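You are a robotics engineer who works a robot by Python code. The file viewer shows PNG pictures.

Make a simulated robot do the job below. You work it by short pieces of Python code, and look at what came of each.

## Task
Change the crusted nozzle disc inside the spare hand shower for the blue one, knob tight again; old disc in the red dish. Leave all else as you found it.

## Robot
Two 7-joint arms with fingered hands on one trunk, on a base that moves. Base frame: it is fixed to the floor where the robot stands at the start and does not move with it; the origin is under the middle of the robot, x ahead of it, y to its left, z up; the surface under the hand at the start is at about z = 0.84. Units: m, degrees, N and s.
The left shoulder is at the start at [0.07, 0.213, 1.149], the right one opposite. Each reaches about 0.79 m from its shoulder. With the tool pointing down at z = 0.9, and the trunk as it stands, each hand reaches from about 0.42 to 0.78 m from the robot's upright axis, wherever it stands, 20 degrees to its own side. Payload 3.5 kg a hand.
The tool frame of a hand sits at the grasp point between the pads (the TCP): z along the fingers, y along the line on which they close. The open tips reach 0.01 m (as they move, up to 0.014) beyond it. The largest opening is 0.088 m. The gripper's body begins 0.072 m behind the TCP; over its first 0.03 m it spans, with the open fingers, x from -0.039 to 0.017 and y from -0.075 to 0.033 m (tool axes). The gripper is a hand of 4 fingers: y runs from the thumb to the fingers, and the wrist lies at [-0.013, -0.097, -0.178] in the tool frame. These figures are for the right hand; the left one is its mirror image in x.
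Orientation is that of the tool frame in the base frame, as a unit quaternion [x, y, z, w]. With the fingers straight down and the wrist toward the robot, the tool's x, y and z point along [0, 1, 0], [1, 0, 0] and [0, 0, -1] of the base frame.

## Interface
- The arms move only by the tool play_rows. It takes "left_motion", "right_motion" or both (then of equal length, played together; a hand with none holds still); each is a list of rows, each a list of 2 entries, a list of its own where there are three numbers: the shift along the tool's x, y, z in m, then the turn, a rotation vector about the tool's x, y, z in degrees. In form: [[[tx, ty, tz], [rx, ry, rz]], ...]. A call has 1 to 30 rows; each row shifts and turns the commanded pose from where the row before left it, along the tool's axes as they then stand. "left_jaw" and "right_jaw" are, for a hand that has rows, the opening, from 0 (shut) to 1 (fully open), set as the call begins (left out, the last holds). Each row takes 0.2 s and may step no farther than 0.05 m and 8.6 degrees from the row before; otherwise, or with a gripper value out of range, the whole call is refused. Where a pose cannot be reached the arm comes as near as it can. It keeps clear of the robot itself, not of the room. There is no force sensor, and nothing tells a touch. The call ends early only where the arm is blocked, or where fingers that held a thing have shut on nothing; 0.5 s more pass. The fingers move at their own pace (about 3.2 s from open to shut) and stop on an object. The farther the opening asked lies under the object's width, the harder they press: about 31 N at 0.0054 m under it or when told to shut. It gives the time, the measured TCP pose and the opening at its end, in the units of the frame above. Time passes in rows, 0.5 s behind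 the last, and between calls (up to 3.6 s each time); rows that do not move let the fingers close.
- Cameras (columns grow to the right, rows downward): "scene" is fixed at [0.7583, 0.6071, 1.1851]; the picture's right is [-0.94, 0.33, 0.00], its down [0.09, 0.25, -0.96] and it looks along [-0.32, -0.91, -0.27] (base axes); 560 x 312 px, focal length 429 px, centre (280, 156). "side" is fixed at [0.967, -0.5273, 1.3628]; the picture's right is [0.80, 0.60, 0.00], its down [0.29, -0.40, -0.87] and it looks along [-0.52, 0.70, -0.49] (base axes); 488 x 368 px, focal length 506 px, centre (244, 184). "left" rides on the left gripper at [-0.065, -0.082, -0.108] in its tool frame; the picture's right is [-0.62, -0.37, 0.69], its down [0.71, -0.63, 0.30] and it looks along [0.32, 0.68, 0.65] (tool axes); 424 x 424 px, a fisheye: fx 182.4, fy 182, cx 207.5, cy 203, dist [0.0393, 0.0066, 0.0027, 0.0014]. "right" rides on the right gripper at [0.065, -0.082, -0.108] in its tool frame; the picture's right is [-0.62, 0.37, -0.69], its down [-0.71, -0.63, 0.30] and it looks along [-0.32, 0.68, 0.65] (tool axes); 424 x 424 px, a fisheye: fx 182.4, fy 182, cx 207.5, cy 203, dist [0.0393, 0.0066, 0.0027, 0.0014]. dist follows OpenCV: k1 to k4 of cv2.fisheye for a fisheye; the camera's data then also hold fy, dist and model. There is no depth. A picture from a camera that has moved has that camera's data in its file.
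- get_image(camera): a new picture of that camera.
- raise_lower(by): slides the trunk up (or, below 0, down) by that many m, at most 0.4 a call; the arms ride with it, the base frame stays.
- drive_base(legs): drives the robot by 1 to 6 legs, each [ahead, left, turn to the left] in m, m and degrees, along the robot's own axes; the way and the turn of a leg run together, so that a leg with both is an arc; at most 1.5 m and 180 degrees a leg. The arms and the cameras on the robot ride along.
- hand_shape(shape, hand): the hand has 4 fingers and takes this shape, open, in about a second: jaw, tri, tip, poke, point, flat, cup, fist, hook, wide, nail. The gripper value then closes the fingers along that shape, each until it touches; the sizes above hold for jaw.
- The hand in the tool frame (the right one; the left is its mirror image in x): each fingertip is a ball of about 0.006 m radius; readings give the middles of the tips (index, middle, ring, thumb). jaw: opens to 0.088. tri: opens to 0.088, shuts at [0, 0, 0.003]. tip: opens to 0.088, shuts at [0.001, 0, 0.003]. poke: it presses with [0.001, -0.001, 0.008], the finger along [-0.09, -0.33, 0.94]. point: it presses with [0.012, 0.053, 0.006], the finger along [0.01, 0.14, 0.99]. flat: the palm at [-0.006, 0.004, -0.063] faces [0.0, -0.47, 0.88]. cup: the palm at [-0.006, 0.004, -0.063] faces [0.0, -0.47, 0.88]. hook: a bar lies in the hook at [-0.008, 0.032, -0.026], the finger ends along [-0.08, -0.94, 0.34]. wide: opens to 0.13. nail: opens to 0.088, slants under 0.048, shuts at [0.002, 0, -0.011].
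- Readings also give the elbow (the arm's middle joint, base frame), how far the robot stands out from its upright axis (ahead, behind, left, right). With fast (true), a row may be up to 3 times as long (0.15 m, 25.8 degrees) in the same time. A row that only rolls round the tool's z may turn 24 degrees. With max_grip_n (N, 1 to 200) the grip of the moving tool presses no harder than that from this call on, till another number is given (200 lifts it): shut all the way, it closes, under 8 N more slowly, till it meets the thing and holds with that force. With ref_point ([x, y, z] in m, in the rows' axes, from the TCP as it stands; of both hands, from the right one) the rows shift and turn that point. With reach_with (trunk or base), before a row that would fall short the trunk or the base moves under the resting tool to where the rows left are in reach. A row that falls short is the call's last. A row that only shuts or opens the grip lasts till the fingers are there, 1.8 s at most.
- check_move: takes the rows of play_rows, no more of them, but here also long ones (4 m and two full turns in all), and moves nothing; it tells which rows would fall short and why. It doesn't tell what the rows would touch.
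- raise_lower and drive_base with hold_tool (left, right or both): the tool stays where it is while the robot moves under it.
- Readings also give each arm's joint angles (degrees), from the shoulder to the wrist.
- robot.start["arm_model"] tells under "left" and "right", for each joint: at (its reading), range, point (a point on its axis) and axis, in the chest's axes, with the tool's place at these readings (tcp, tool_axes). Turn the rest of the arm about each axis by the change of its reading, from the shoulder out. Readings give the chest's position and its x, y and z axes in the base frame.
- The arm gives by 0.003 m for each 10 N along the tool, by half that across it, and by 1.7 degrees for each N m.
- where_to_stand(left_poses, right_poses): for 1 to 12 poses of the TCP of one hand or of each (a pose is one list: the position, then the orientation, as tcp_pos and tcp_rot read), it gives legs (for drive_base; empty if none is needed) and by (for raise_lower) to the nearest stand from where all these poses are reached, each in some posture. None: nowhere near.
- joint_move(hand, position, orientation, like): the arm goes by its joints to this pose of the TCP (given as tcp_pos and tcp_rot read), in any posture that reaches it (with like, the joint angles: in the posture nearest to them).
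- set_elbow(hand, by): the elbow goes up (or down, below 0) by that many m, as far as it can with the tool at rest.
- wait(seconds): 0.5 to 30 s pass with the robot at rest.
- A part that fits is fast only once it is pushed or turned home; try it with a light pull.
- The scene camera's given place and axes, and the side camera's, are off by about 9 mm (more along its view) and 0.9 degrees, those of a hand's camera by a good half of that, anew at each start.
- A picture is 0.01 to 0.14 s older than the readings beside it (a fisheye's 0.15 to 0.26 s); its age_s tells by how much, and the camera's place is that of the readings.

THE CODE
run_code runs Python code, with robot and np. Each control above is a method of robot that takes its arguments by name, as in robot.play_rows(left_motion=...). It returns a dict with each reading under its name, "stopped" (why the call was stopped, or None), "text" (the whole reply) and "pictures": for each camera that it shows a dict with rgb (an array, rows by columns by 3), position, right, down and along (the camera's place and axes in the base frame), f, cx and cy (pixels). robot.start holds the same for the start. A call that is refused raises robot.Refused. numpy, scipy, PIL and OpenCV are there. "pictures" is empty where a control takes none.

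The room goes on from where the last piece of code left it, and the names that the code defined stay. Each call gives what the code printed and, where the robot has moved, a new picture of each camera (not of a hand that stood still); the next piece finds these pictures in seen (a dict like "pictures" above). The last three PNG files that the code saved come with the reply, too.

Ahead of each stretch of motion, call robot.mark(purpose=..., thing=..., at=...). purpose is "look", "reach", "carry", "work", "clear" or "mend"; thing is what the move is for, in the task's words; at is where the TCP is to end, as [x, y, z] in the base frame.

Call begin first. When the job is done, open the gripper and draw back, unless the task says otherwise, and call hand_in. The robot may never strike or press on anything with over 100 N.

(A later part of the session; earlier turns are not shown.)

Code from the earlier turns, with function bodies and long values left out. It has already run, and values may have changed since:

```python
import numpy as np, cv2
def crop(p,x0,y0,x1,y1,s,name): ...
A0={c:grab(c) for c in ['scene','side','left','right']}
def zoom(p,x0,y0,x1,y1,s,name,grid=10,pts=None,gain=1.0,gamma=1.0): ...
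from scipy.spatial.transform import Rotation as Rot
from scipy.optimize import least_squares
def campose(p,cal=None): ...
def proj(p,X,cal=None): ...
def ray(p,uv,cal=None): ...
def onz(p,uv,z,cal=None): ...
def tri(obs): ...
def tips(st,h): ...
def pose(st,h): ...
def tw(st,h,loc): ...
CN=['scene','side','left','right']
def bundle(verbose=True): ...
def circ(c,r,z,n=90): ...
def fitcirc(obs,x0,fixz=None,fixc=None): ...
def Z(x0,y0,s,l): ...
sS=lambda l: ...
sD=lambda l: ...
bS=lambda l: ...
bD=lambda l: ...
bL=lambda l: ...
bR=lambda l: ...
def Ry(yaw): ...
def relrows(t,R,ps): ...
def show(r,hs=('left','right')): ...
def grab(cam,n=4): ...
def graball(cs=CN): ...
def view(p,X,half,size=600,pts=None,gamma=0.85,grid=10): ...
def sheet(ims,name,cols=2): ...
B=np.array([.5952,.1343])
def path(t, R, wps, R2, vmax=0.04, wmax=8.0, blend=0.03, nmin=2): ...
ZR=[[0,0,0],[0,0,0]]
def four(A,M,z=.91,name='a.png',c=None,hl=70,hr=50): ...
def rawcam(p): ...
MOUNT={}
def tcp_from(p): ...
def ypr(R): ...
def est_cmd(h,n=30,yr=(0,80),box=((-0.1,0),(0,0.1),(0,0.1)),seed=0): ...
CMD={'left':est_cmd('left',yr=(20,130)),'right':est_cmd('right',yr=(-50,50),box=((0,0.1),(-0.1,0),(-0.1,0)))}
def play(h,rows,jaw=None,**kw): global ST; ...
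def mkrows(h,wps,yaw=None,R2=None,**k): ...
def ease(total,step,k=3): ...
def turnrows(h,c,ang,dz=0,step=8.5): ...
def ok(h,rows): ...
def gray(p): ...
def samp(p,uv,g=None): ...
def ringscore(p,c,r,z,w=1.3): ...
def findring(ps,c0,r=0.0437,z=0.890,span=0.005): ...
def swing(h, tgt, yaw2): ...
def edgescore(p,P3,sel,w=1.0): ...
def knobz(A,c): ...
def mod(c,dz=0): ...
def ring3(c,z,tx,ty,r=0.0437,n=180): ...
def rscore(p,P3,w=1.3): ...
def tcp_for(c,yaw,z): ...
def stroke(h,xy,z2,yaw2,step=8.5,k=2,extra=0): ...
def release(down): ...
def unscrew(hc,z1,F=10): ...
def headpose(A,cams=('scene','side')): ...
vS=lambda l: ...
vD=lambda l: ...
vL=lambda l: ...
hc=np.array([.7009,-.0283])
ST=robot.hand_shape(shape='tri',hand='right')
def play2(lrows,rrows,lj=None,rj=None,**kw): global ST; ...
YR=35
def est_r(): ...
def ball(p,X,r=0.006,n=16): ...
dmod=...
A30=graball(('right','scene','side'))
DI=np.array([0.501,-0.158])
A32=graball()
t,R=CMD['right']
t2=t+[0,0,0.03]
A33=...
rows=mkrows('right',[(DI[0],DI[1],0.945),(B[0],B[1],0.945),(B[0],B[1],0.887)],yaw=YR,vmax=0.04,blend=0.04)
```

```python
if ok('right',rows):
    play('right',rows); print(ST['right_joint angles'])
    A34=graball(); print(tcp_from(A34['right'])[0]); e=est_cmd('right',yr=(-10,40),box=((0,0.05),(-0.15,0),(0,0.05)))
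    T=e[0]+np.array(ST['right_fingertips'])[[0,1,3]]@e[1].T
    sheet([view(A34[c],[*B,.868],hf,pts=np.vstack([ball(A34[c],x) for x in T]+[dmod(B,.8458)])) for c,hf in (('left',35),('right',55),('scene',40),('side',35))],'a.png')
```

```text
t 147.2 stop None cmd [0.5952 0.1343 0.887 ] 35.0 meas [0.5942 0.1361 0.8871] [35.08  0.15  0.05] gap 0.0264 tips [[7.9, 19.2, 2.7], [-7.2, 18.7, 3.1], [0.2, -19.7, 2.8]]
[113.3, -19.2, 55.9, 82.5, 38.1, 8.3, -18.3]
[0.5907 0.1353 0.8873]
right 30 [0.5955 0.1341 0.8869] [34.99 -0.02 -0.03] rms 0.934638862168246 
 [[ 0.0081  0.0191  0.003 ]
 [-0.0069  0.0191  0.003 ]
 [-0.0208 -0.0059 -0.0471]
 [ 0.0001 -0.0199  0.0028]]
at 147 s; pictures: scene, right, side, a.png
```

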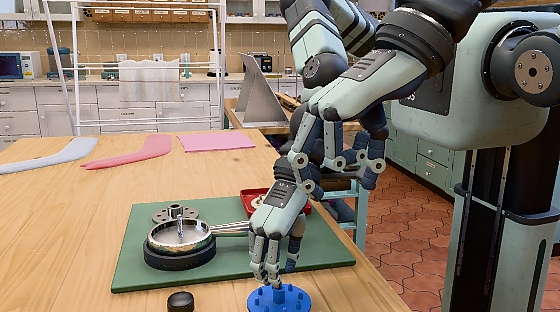

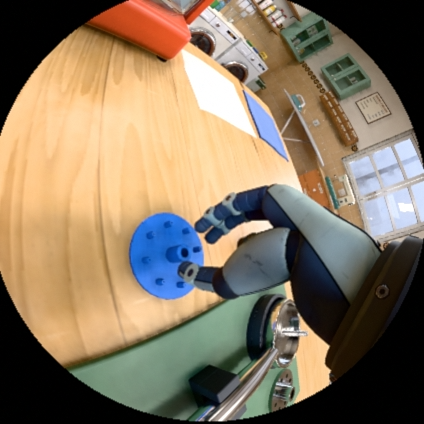

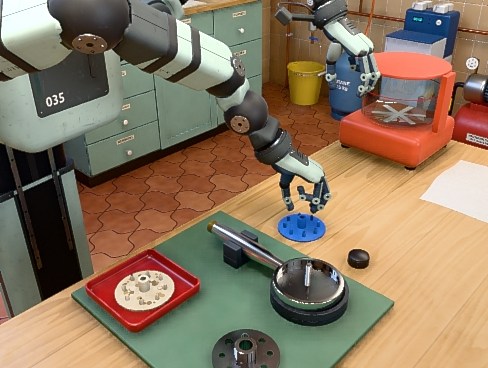

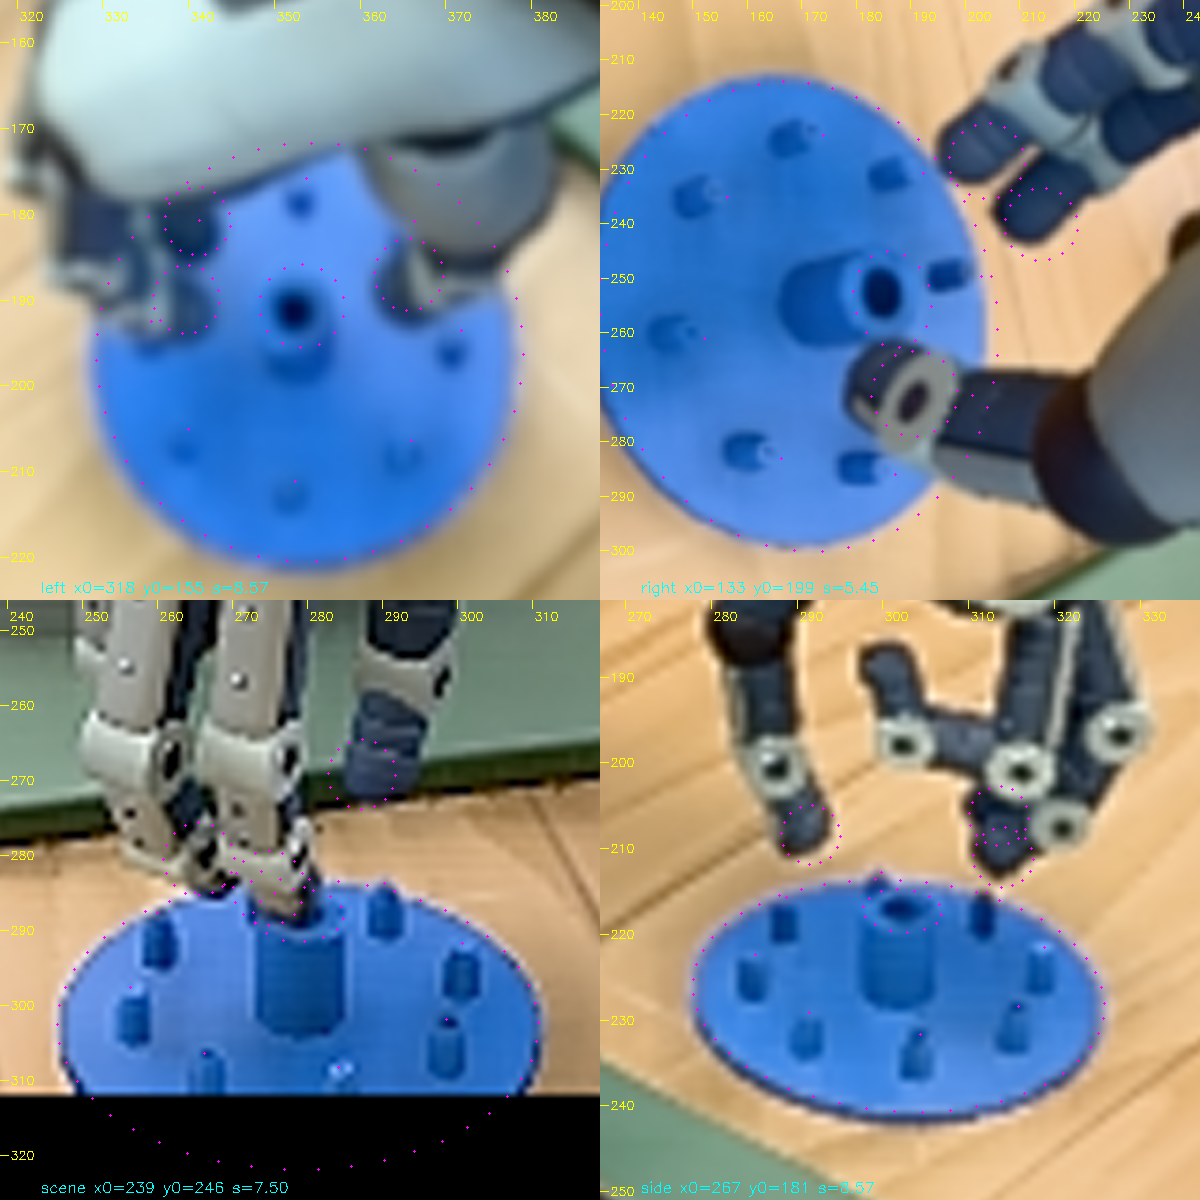

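```python
def atpose(p,t,R):
    q=dict(p); m,Rm=MOUNT[p['cam']]; Rc=R@Rm
    m={'right':np.array([0.0641,-0.0832,-0.1074]),'left':np.array([-0.0641,-0.0818,-0.1063])}[p['cam']]
    q['position']=np.array(t)+R@m; q['right'],q['down'],q['along']=Rc.T; return q
def rel(p,yaw=35): return atpose(p,np.zeros(3),Ry(yaw))
print('old stud',onz(rel(A30['right']),(213.4,247.4),0.0169),'blue hub',onz(rel(A34['right']),(184.6,252.8),-0.0212))
def blueedge(p,c,z,r=0.0425,n=120):
    # sub-pixel outline of the blue disc near a predicted circle
    a=np.asarray(p['rgb'],np.float32); g=(a[...,2]-a[...,0])/(a.sum(2)+60)*1.0; lum=a[...,2]
    uv=proj(p,circ(c,r,z,n)); t=np.roll(uv,-1,0)-np.roll(uv,1,0); t/=np.linalg.norm(t,axis=1)[:,None]; nn=np.c_[t[:,1],-t[:,0]]
    nn*=np.sign(((uv-uv.mean(0))*nn).sum(1))[:,None]; out=[]; s=np.arange(-6,6.01,0.25); g=a[...,2]-0.5*(a[...,0]+a[...,1])
    for q,d in zip(uv,nn):
        v=samp(p,q+s[:,None]*d,g); dv=v[:-8]-v[8:]; i=np.argmax(dv)
        if 0<i<len(dv)-1 and v[i]>60 and dv[i]>55:
            m=(v[max(0,i-2)]+v[min(len(v)-1,i+10)])/2; seg=v[i:i+9]; j=np.where((seg[:-1]>=m)&(seg[1:]<m))[0]
            if len(j): j=j[0]; out.append(q+d*(s[i+j]+0.25*(seg[j]-m)/(seg[j]-seg[j+1])))
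    return np.array(out)
def fitdisc(obs,x0,r=None,tilt=False,th=0.0):
    # x = cx,cy,z,r,tx,ty ; outline = top circle (far side) or circle th lower (near side)
    def f(x):
        rr=x[3] if r is None else r; res=[]
        for p,uv in obs:
            C=ring3(x[:2],x[2],x[4]*tilt,x[5]*tilt,rr,720); cp=campose(p)[0]
            near=((C[:,:2]-x[:2])*(cp[:2]-C[:,:2])).sum(1)>0; C[near,2]-=th
            a=proj(p,C); t=np.roll(a,-1,0)-np.roll(a,1,0); t/=np.linalg.norm(t,axis=1)[:,None]
            i=np.argmin(((uv[:,None]-a[None])**2).sum(2),1); e=uv-a[i]; res+=list(e[:,0]*t[i,1]-e[:,1]*t[i,0])
        return np.r_[res,(x-x0)*1e-2]
    s=least_squares(f,np.array(x0,float),x_scale=0.001,loss='cauchy',f_scale=0.3,diff_step=None)
    return np.round(s.x*1000,2),round(float(np.median(np.abs(s.fun))),2)
ob=[(A0[c],blueedge(A0[c],B,.8455)) for c in ('scene','side')]; print([len(o[1]) for o in ob],fitdisc(ob,[*B,.8455,.0425,0,0],th=0.002),fitdisc(ob,[*B,.8455,.0425,0,0],tilt=True,th=0.002))
p=rel(A34['right']); uv=blueedge(p,(0,0),-0.0415); print(len(uv))
for r_ in (0.042,0.0425,0.043): print(r_,fitdisc([(p,uv)],[0,0,-.0415,r_,0,0],r=r_,th=0.002))
```

```text
old stud [[-0.0018 -0.0005  0.0169]] blue hub [[ 0.0014 -0.0008 -0.0212]]
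[84, 120] (array([594.8 , 134.51, 845.22,  42.7 ,   0.  ,   0.  ]), 0.08) (array([594.8 , 134.53, 845.21,  42.71,  -0.  ,  -0.05]), 0.08)
105
0.042 (array([  1.04,  -0.6 , -40.84,  42.  ,   0.  ,   0.  ]), 0.09)
0.0425 (array([  2.2 ,  -0.77, -42.6 ,  42.5 ,   0.  ,   0.  ]), 0.09)
0.043 (array([  3.37,  -0.93, -44.35,  43.  ,   0.  ,   0.  ]), 0.09)
at 147 s; pictures: none, as the robot has not moved
```

```python
CMD['right']=e
play('right',mkrows('right',[(0.5968,0.1338,0.8625)],yaw=YR,vmax=0.01))
A35=graball(('right','scene','side'))
play('right',[ZR],jaw=0.0,max_grip_n=8)
A36=graball()
ob=[(A36[c],blueedge(A36[c],B,.8455)) for c in ('scene','side')]; print(fitdisc(ob,[*B,.8455,.0427,0,0],r=.0427,tilt=True,th=0.002))
sheet([view(A[c],[*B,.858],hf,400) for A in (A35,A36) for c,hf in (('right',55),('scene',40),('side',30))],'b.png',3)
```

```text
t 148.5 stop None cmd [0.5968 0.1338 0.8625] 35.0 meas [0.5944 0.1332 0.8634] [35.08  0.05  0.1 ] gap 0.0264 tips [[7.9, 19.2, 2.7], [-7.2, 18.7, 3.1], [0.2, -19.7, 2.8]]
t 150.2 stop None cmd [0.5968 0.1338 0.8625] 35.0 meas [0.5942 0.1331 0.8634] [35.08  0.15  0.05] gap 0.0092 tips [[7.9, 9.6, 3.8], [-7.5, 10.3, 3.2], [-0.2, -12.4, 2.9]]
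(array([594.57, 134.03, 845.09,  42.7 ,  -0.11,  -0.35]), 0.07)
at 150 s; pictures: scene, right, side, b.png
```

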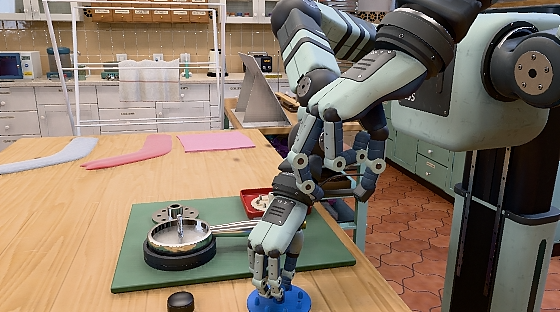

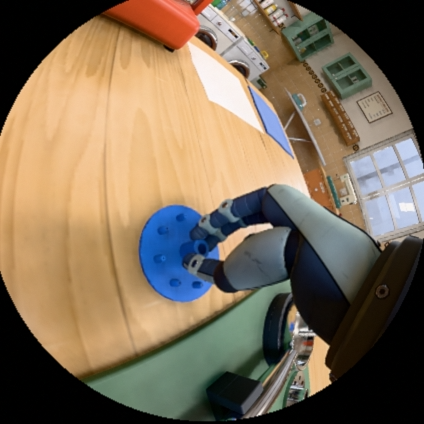

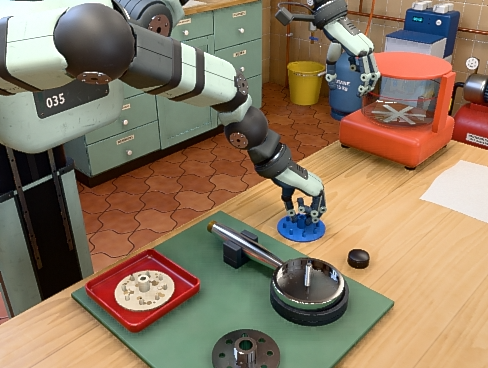

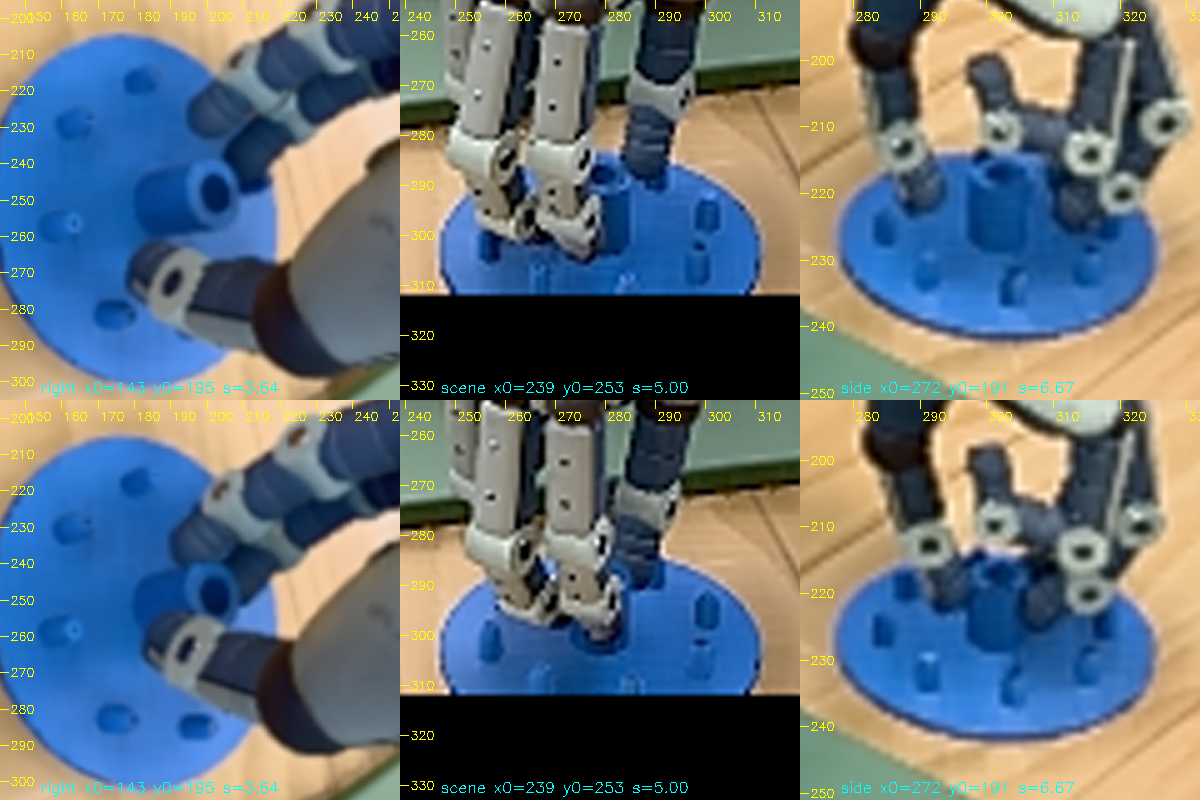

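```python
robot.mark(purpose='carry',thing='blue nozzle disc',at=[0.7005,-0.028,0.90])
rows=mkrows('right',[(0.5968,0.1338,0.955),(0.7003,-0.0283,0.962),(0.7003,-0.0283,0.942)],yaw=YR,vmax=0.03,blend=0.035)
if ok('right',rows):
    play('right',rows)
    A37={c:grab(c,6) for c in CN}
    ob=[(A37[c],blueedge(A37[c],hc,.925)) for c in ('scene','side')]; fd=fitdisc(ob,[*hc,.925,.0427,0,0],r=.0427,tilt=True,th=0.002); print([len(o[1]) for o in ob],fd)
    x=fd[0]/1000
    four(A37,np.vstack([ring3(x[:2],x[2],x[4],x[5],.0427,48),circ(hc,.003,.9164,8)]),z=0.91,hl=35,hr=70)
    ST_M=np.vstack([circ(hc,.0033,.9164,12),circ(hc,.0033,.880,12),circ(hc,.0442,.8897,60)])
    sheet([view(A[c],[*hc,.897],hf,pts=ST_M) for A,c,hf in ((A33,'scene',18),(A33,'side',18),(A33,'scene',36),(A33,'side',38))],'b.png')
```

```text
t 153.1 stop None cmd [ 0.7003 -0.0283  0.942 ] 35.0 meas [ 0.7018 -0.028   0.942 ] [35.08  0.15  0.05] gap 0.0092 tips [[6.7, 8.9, 3.4], [-7.5, 10.3, 3.2], [-0.2, -12.4, 2.9]]
[99, 91] (array([701.67, -27.47, 923.54,  42.7 ,  -0.61,  -0.11]), 0.13)
at 153 s; pictures: scene, right, side, a.png, b.png
```

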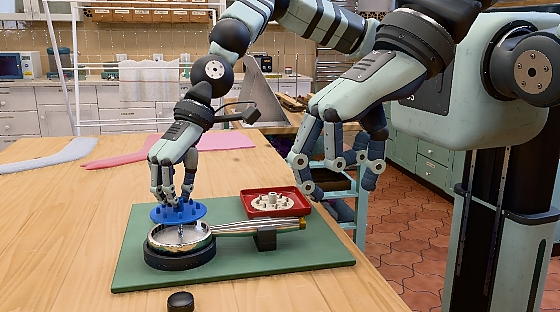

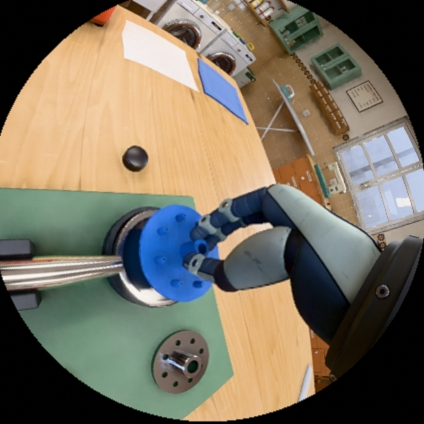

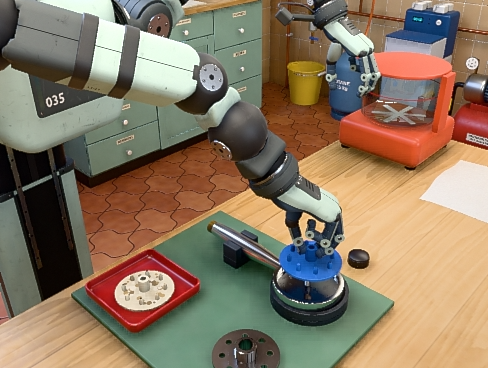

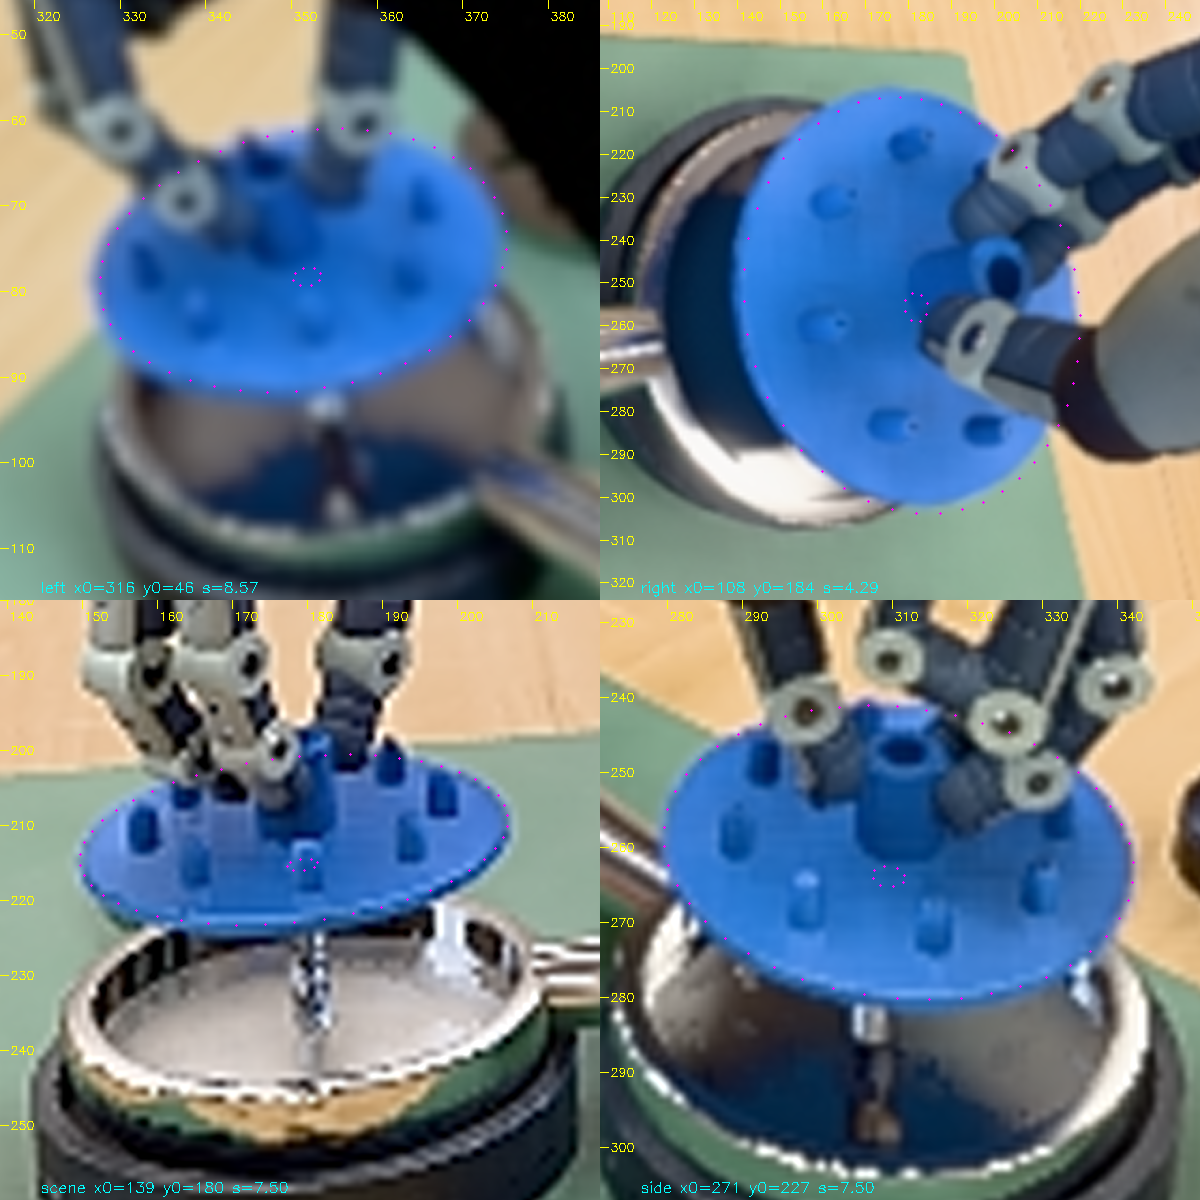

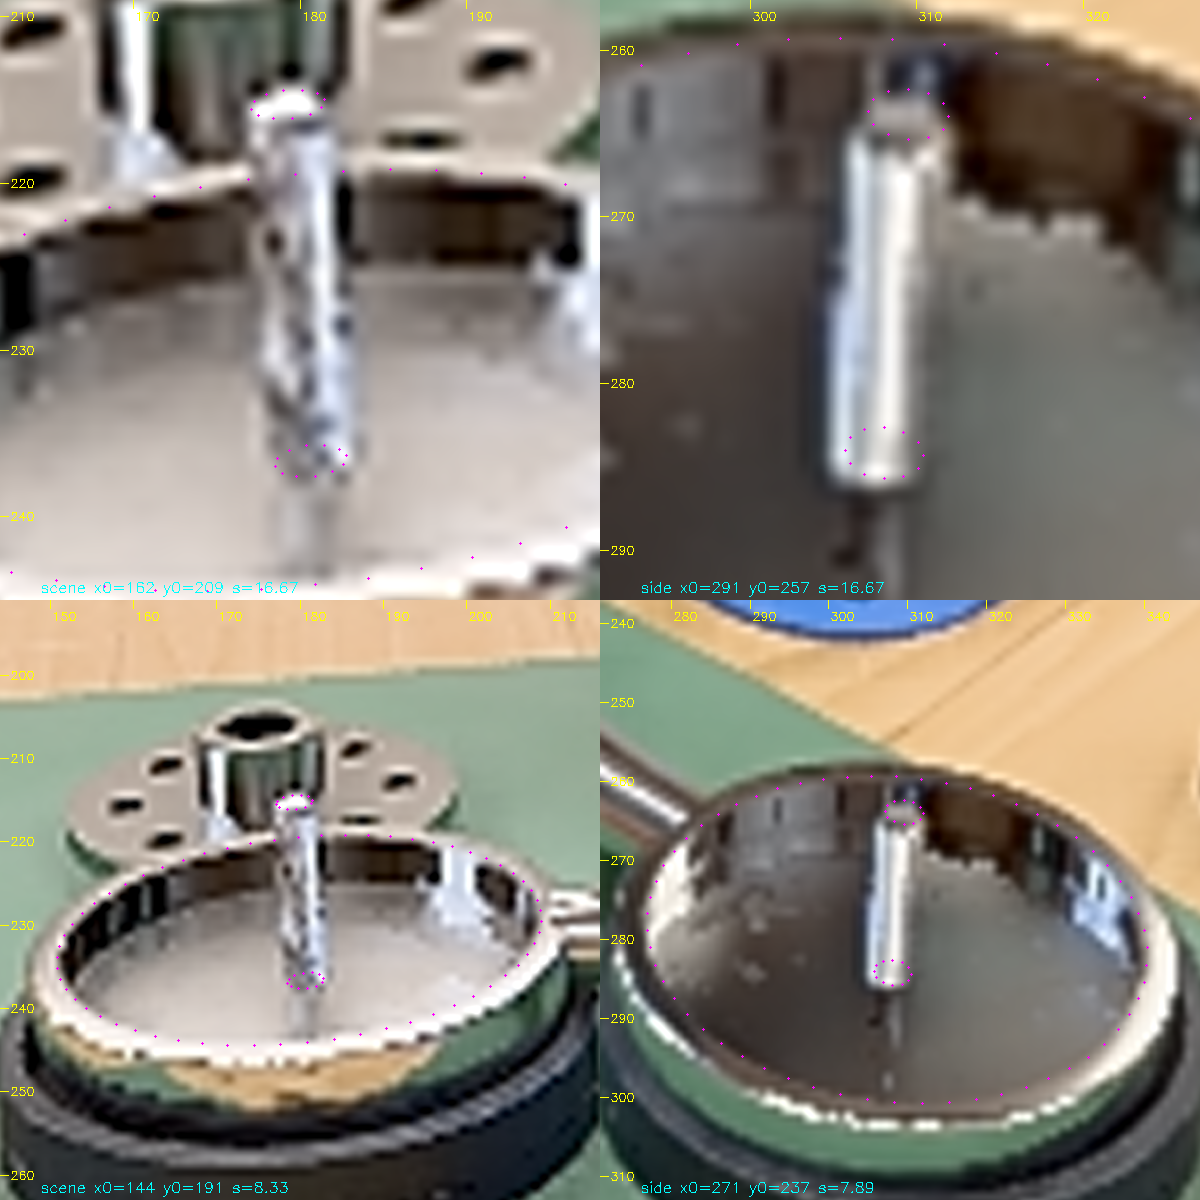

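```python
def measblue(z,name='a.png'):
    A={c:grab(c,5) for c in CN}
    ob=[(A[c],blueedge(A[c],hc,z)) for c in ('scene','side')]; fd=fitdisc(ob,[*hc,z,.0427,0,0],r=.0427,tilt=True,th=0.002); print([len(o[1]) for o in ob],fd)
    x=fd[0]/1000; four(A,ring3(x[:2],x[2],x[4],x[5],.0427,48),z=0.905,hl=35,hr=70,name=name); return A,x
hc=np.array([0.7008,-0.0285])
t,R=CMD['right']; R2=Rot.from_euler('y',-0.6,degrees=True).as_matrix()@R
play('right',mkrows('right',[t+[-0.001,-0.001,-0.003]],R2=R2))
A38,x=measblue(0.9205)
```

```text
t 154.0 stop None cmd [ 0.6993 -0.0293  0.939 ] 35.0 meas [ 0.7    -0.0293  0.938 ] [34.87 -0.21 -0.41] gap 0.0092 tips [[6.7, 8.9, 3.4], [-7.5, 10.3, 3.2], [-0.2, -12.4, 2.9]]
[98, 87] (array([699.26, -29.43, 920.32,  42.7 ,  -0.26,  -0.23]), 0.12)
at 154 s; pictures: scene, side, a.png
```

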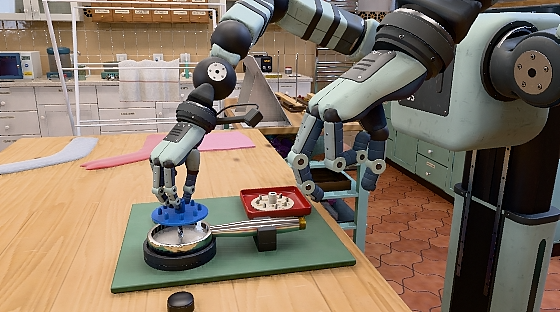

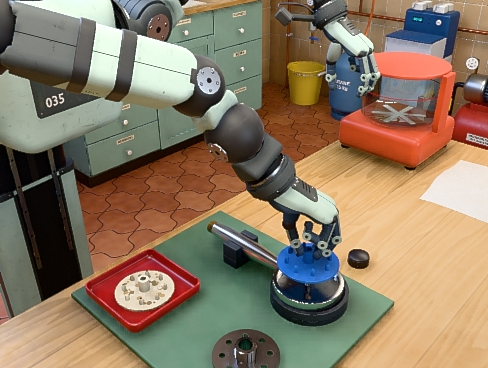

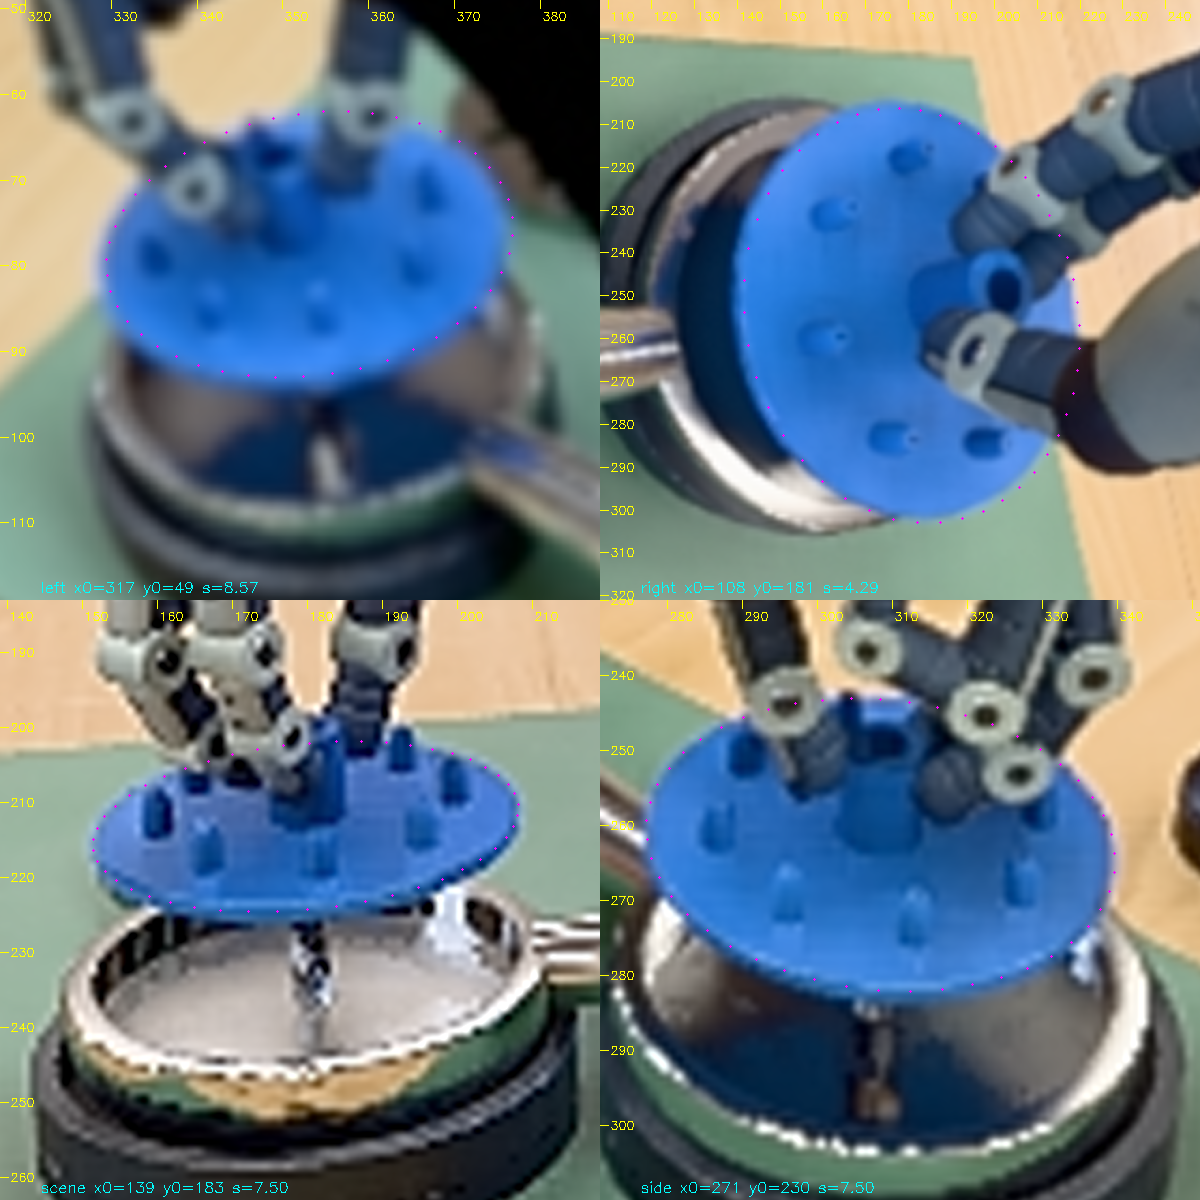

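```python
t,R=CMD['right']
play('right',mkrows('right',[t+[0.0009,0.0005,-0.001]]))
A39,x=measblue(0.9195)
```

```text
t 154.7 stop None cmd [ 0.7002 -0.0288  0.938 ] 35.0 meas [ 0.7005 -0.0279  0.9367] [34.97 -0.21 -0.41] gap 0.0092 tips [[6.7, 8.9, 3.4], [-7.5, 10.3, 3.2], [-0.2, -12.4, 2.9]]
[100, 87] (array([700.36, -28.13, 919.47,  42.7 ,  -0.27,  -0.19]), 0.1)
at 155 s; pictures: scene, side, a.png
```

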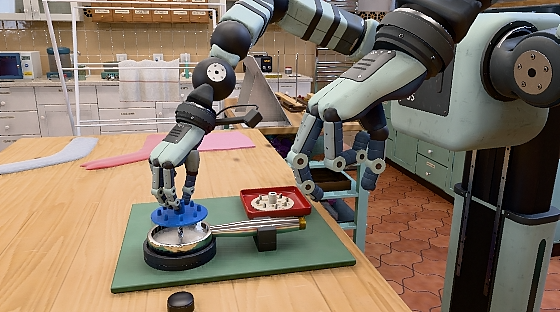

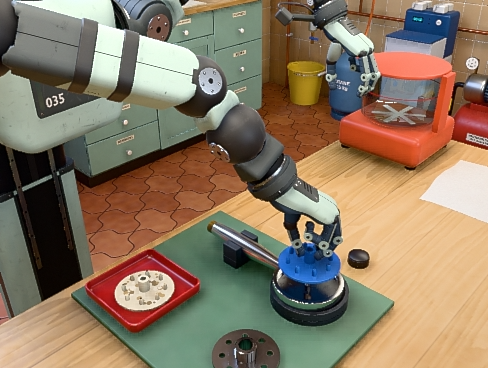

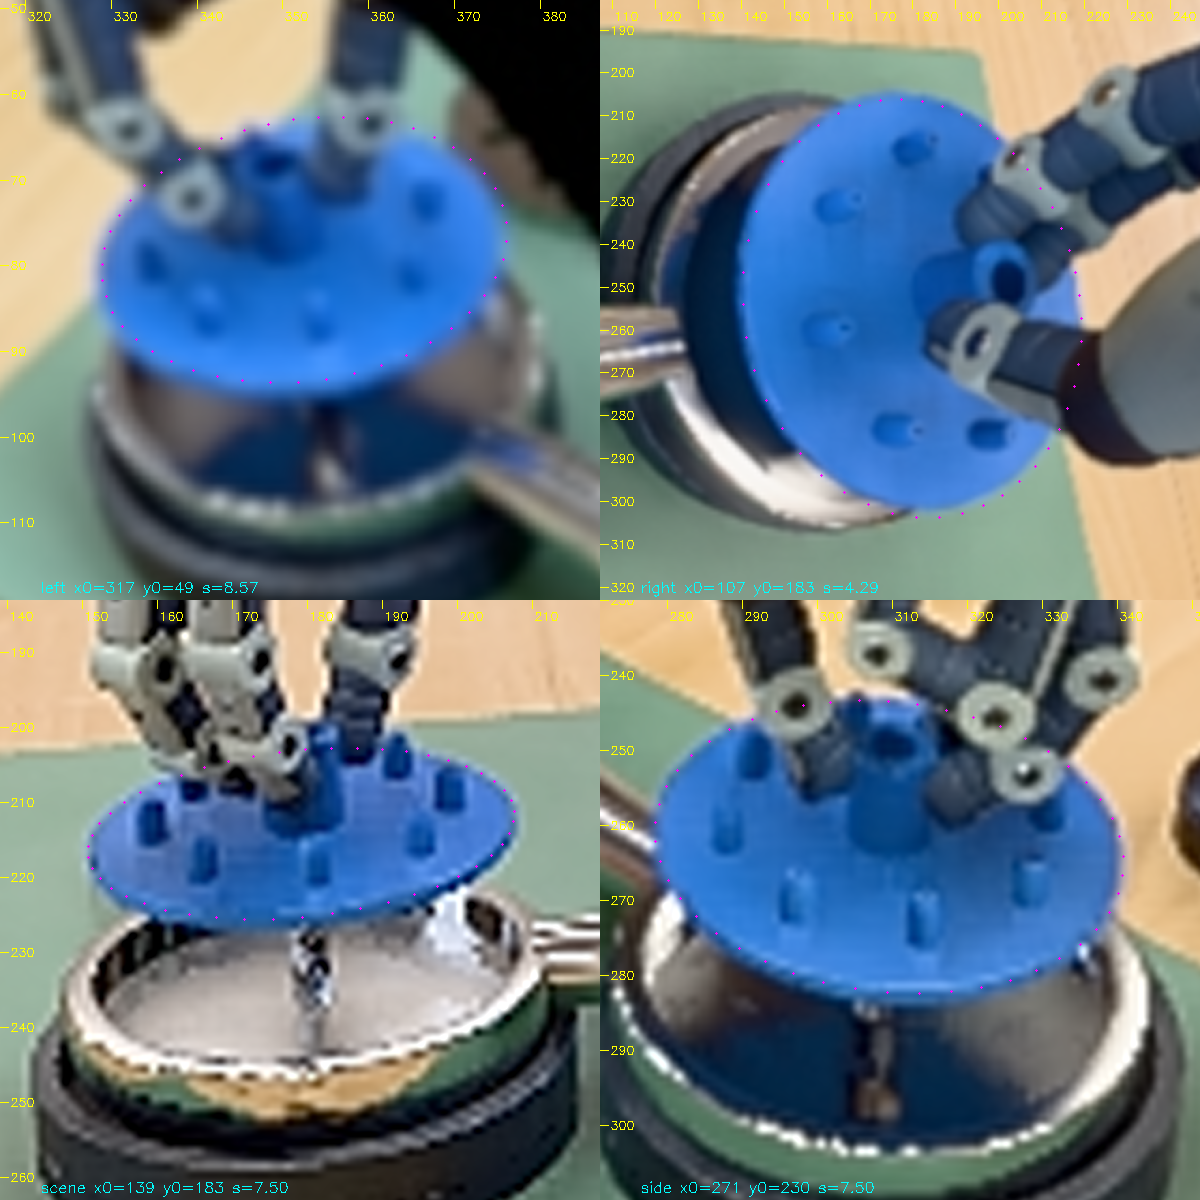

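```python
t,R=CMD['right']
play('right',mkrows('right',[t+[0.0004,0,-0.007]],vmax=0.0018))
A40,x=measblue(0.9125)
```

```text
t 156.0 stop None cmd [ 0.7006 -0.0288  0.931 ] 35.0 meas [ 0.7    -0.0284  0.9324] [34.97 -0.11 -0.46] gap 0.0092 tips [[6.7, 8.9, 3.4], [-7.5, 10.3, 3.2], [-0.2, -12.4, 2.9]]
[97, 79] (array([700.4 , -28.86, 913.72,  42.7 ,  -0.34,  -0.12]), 0.13)
at 156 s; pictures: scene, right, side, a.png
```

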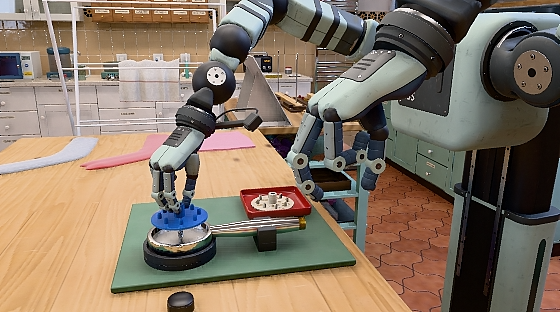

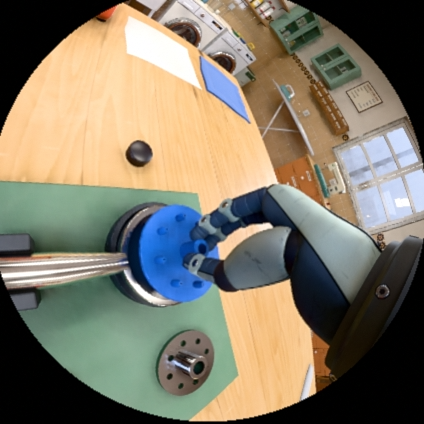

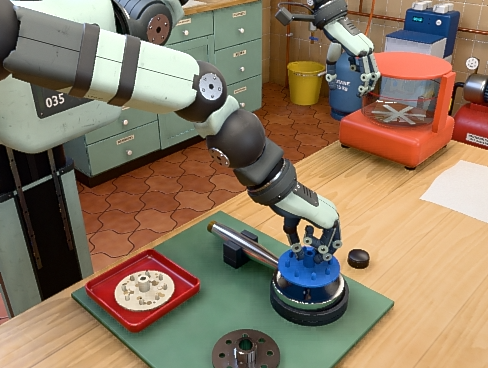

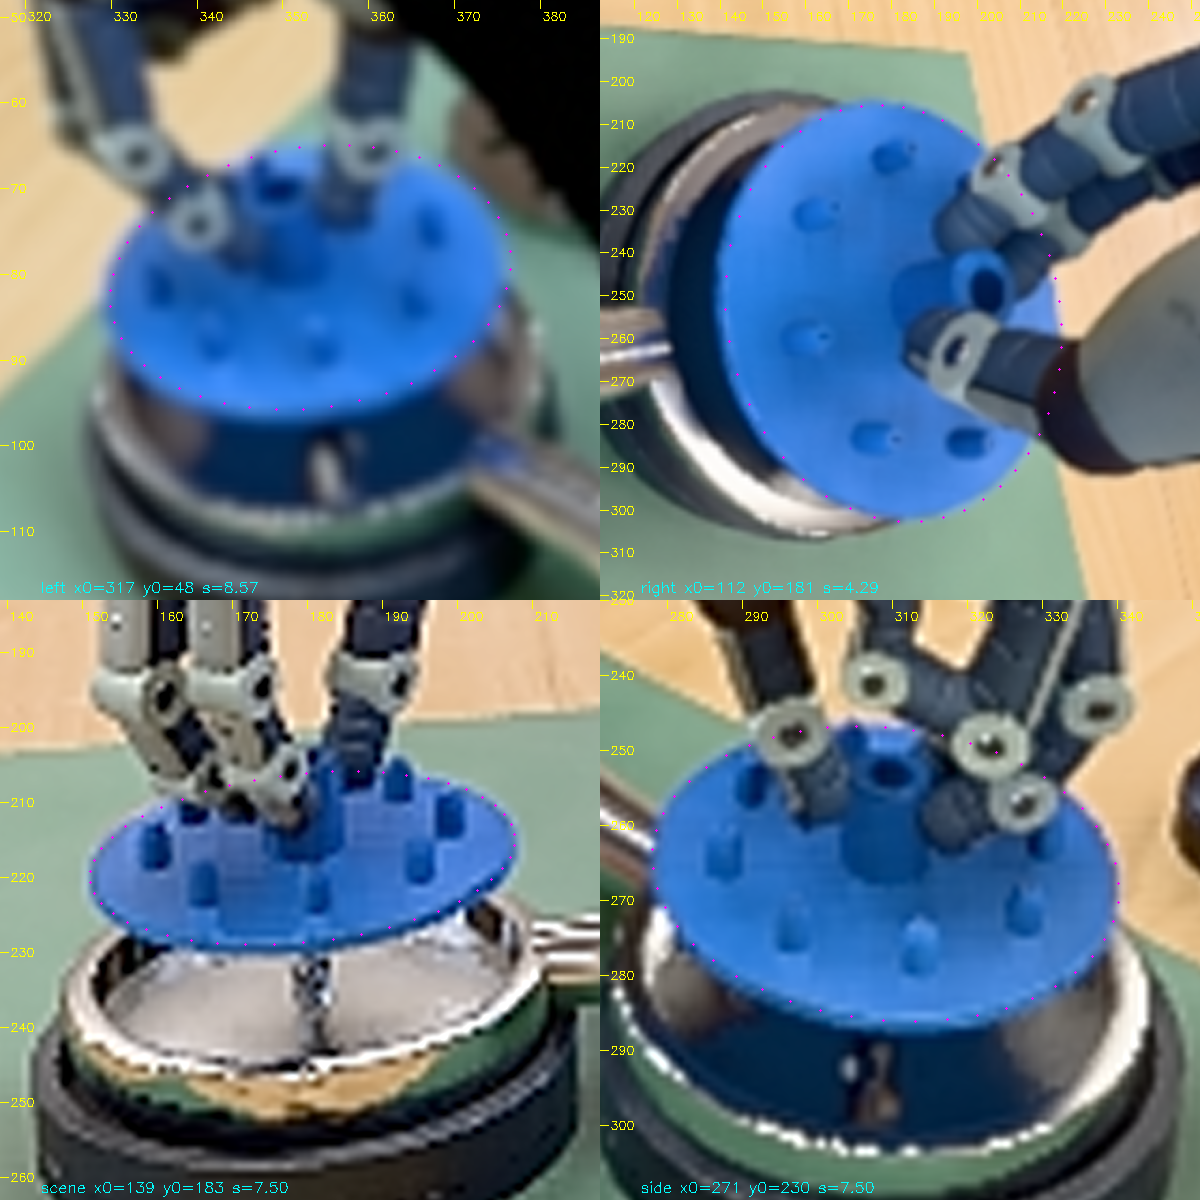

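```python
t,R=CMD['right']
play('right',mkrows('right',[t+[0.0003,0.0002,-0.019]],vmax=0.004))
A41,x=measblue(0.894,'b.png')
if abs(x[2]-0.8945)<0.0015 and np.hypot(*(x[:2]-hc))<0.0015 and max(abs(x[4]),abs(x[5]))<0.0012:
    t,R=CMD['right']
    play('right',mkrows('right',[t+[0,0,-(x[2]-0.882)]],vmax=0.003))
    A42,x=measblue(0.8825)
```

```text
t 157.6 stop None cmd [ 0.7009 -0.0286  0.912 ] 35.0 meas [ 0.7003 -0.0285  0.9111] [34.97 -0.11 -0.46] gap 0.0092 tips [[6.7, 8.9, 3.4], [-7.5, 10.3, 3.2], [-0.2, -12.4, 2.9]]
[93, 62] (array([700.78, -28.26, 894.18,  42.7 ,  -0.38,  -0.23]), 0.2)
t 159.3 stop None cmd [ 0.7009 -0.0286  0.8998] 35.0 meas [ 0.7012 -0.0275  0.9007] [34.97 -0.21 -0.41] gap 0.0112 tips [[7.6, 10.3, 2.8], [-7.6, 9.7, 2.9], [0.4, -12.7, 2.1]]
[75, 51] (array([700.96, -28.19, 890.31,  42.7 ,   0.09,   0.79]), 0.13)
at 159 s; pictures: scene, right, side, b.png, a.png
```

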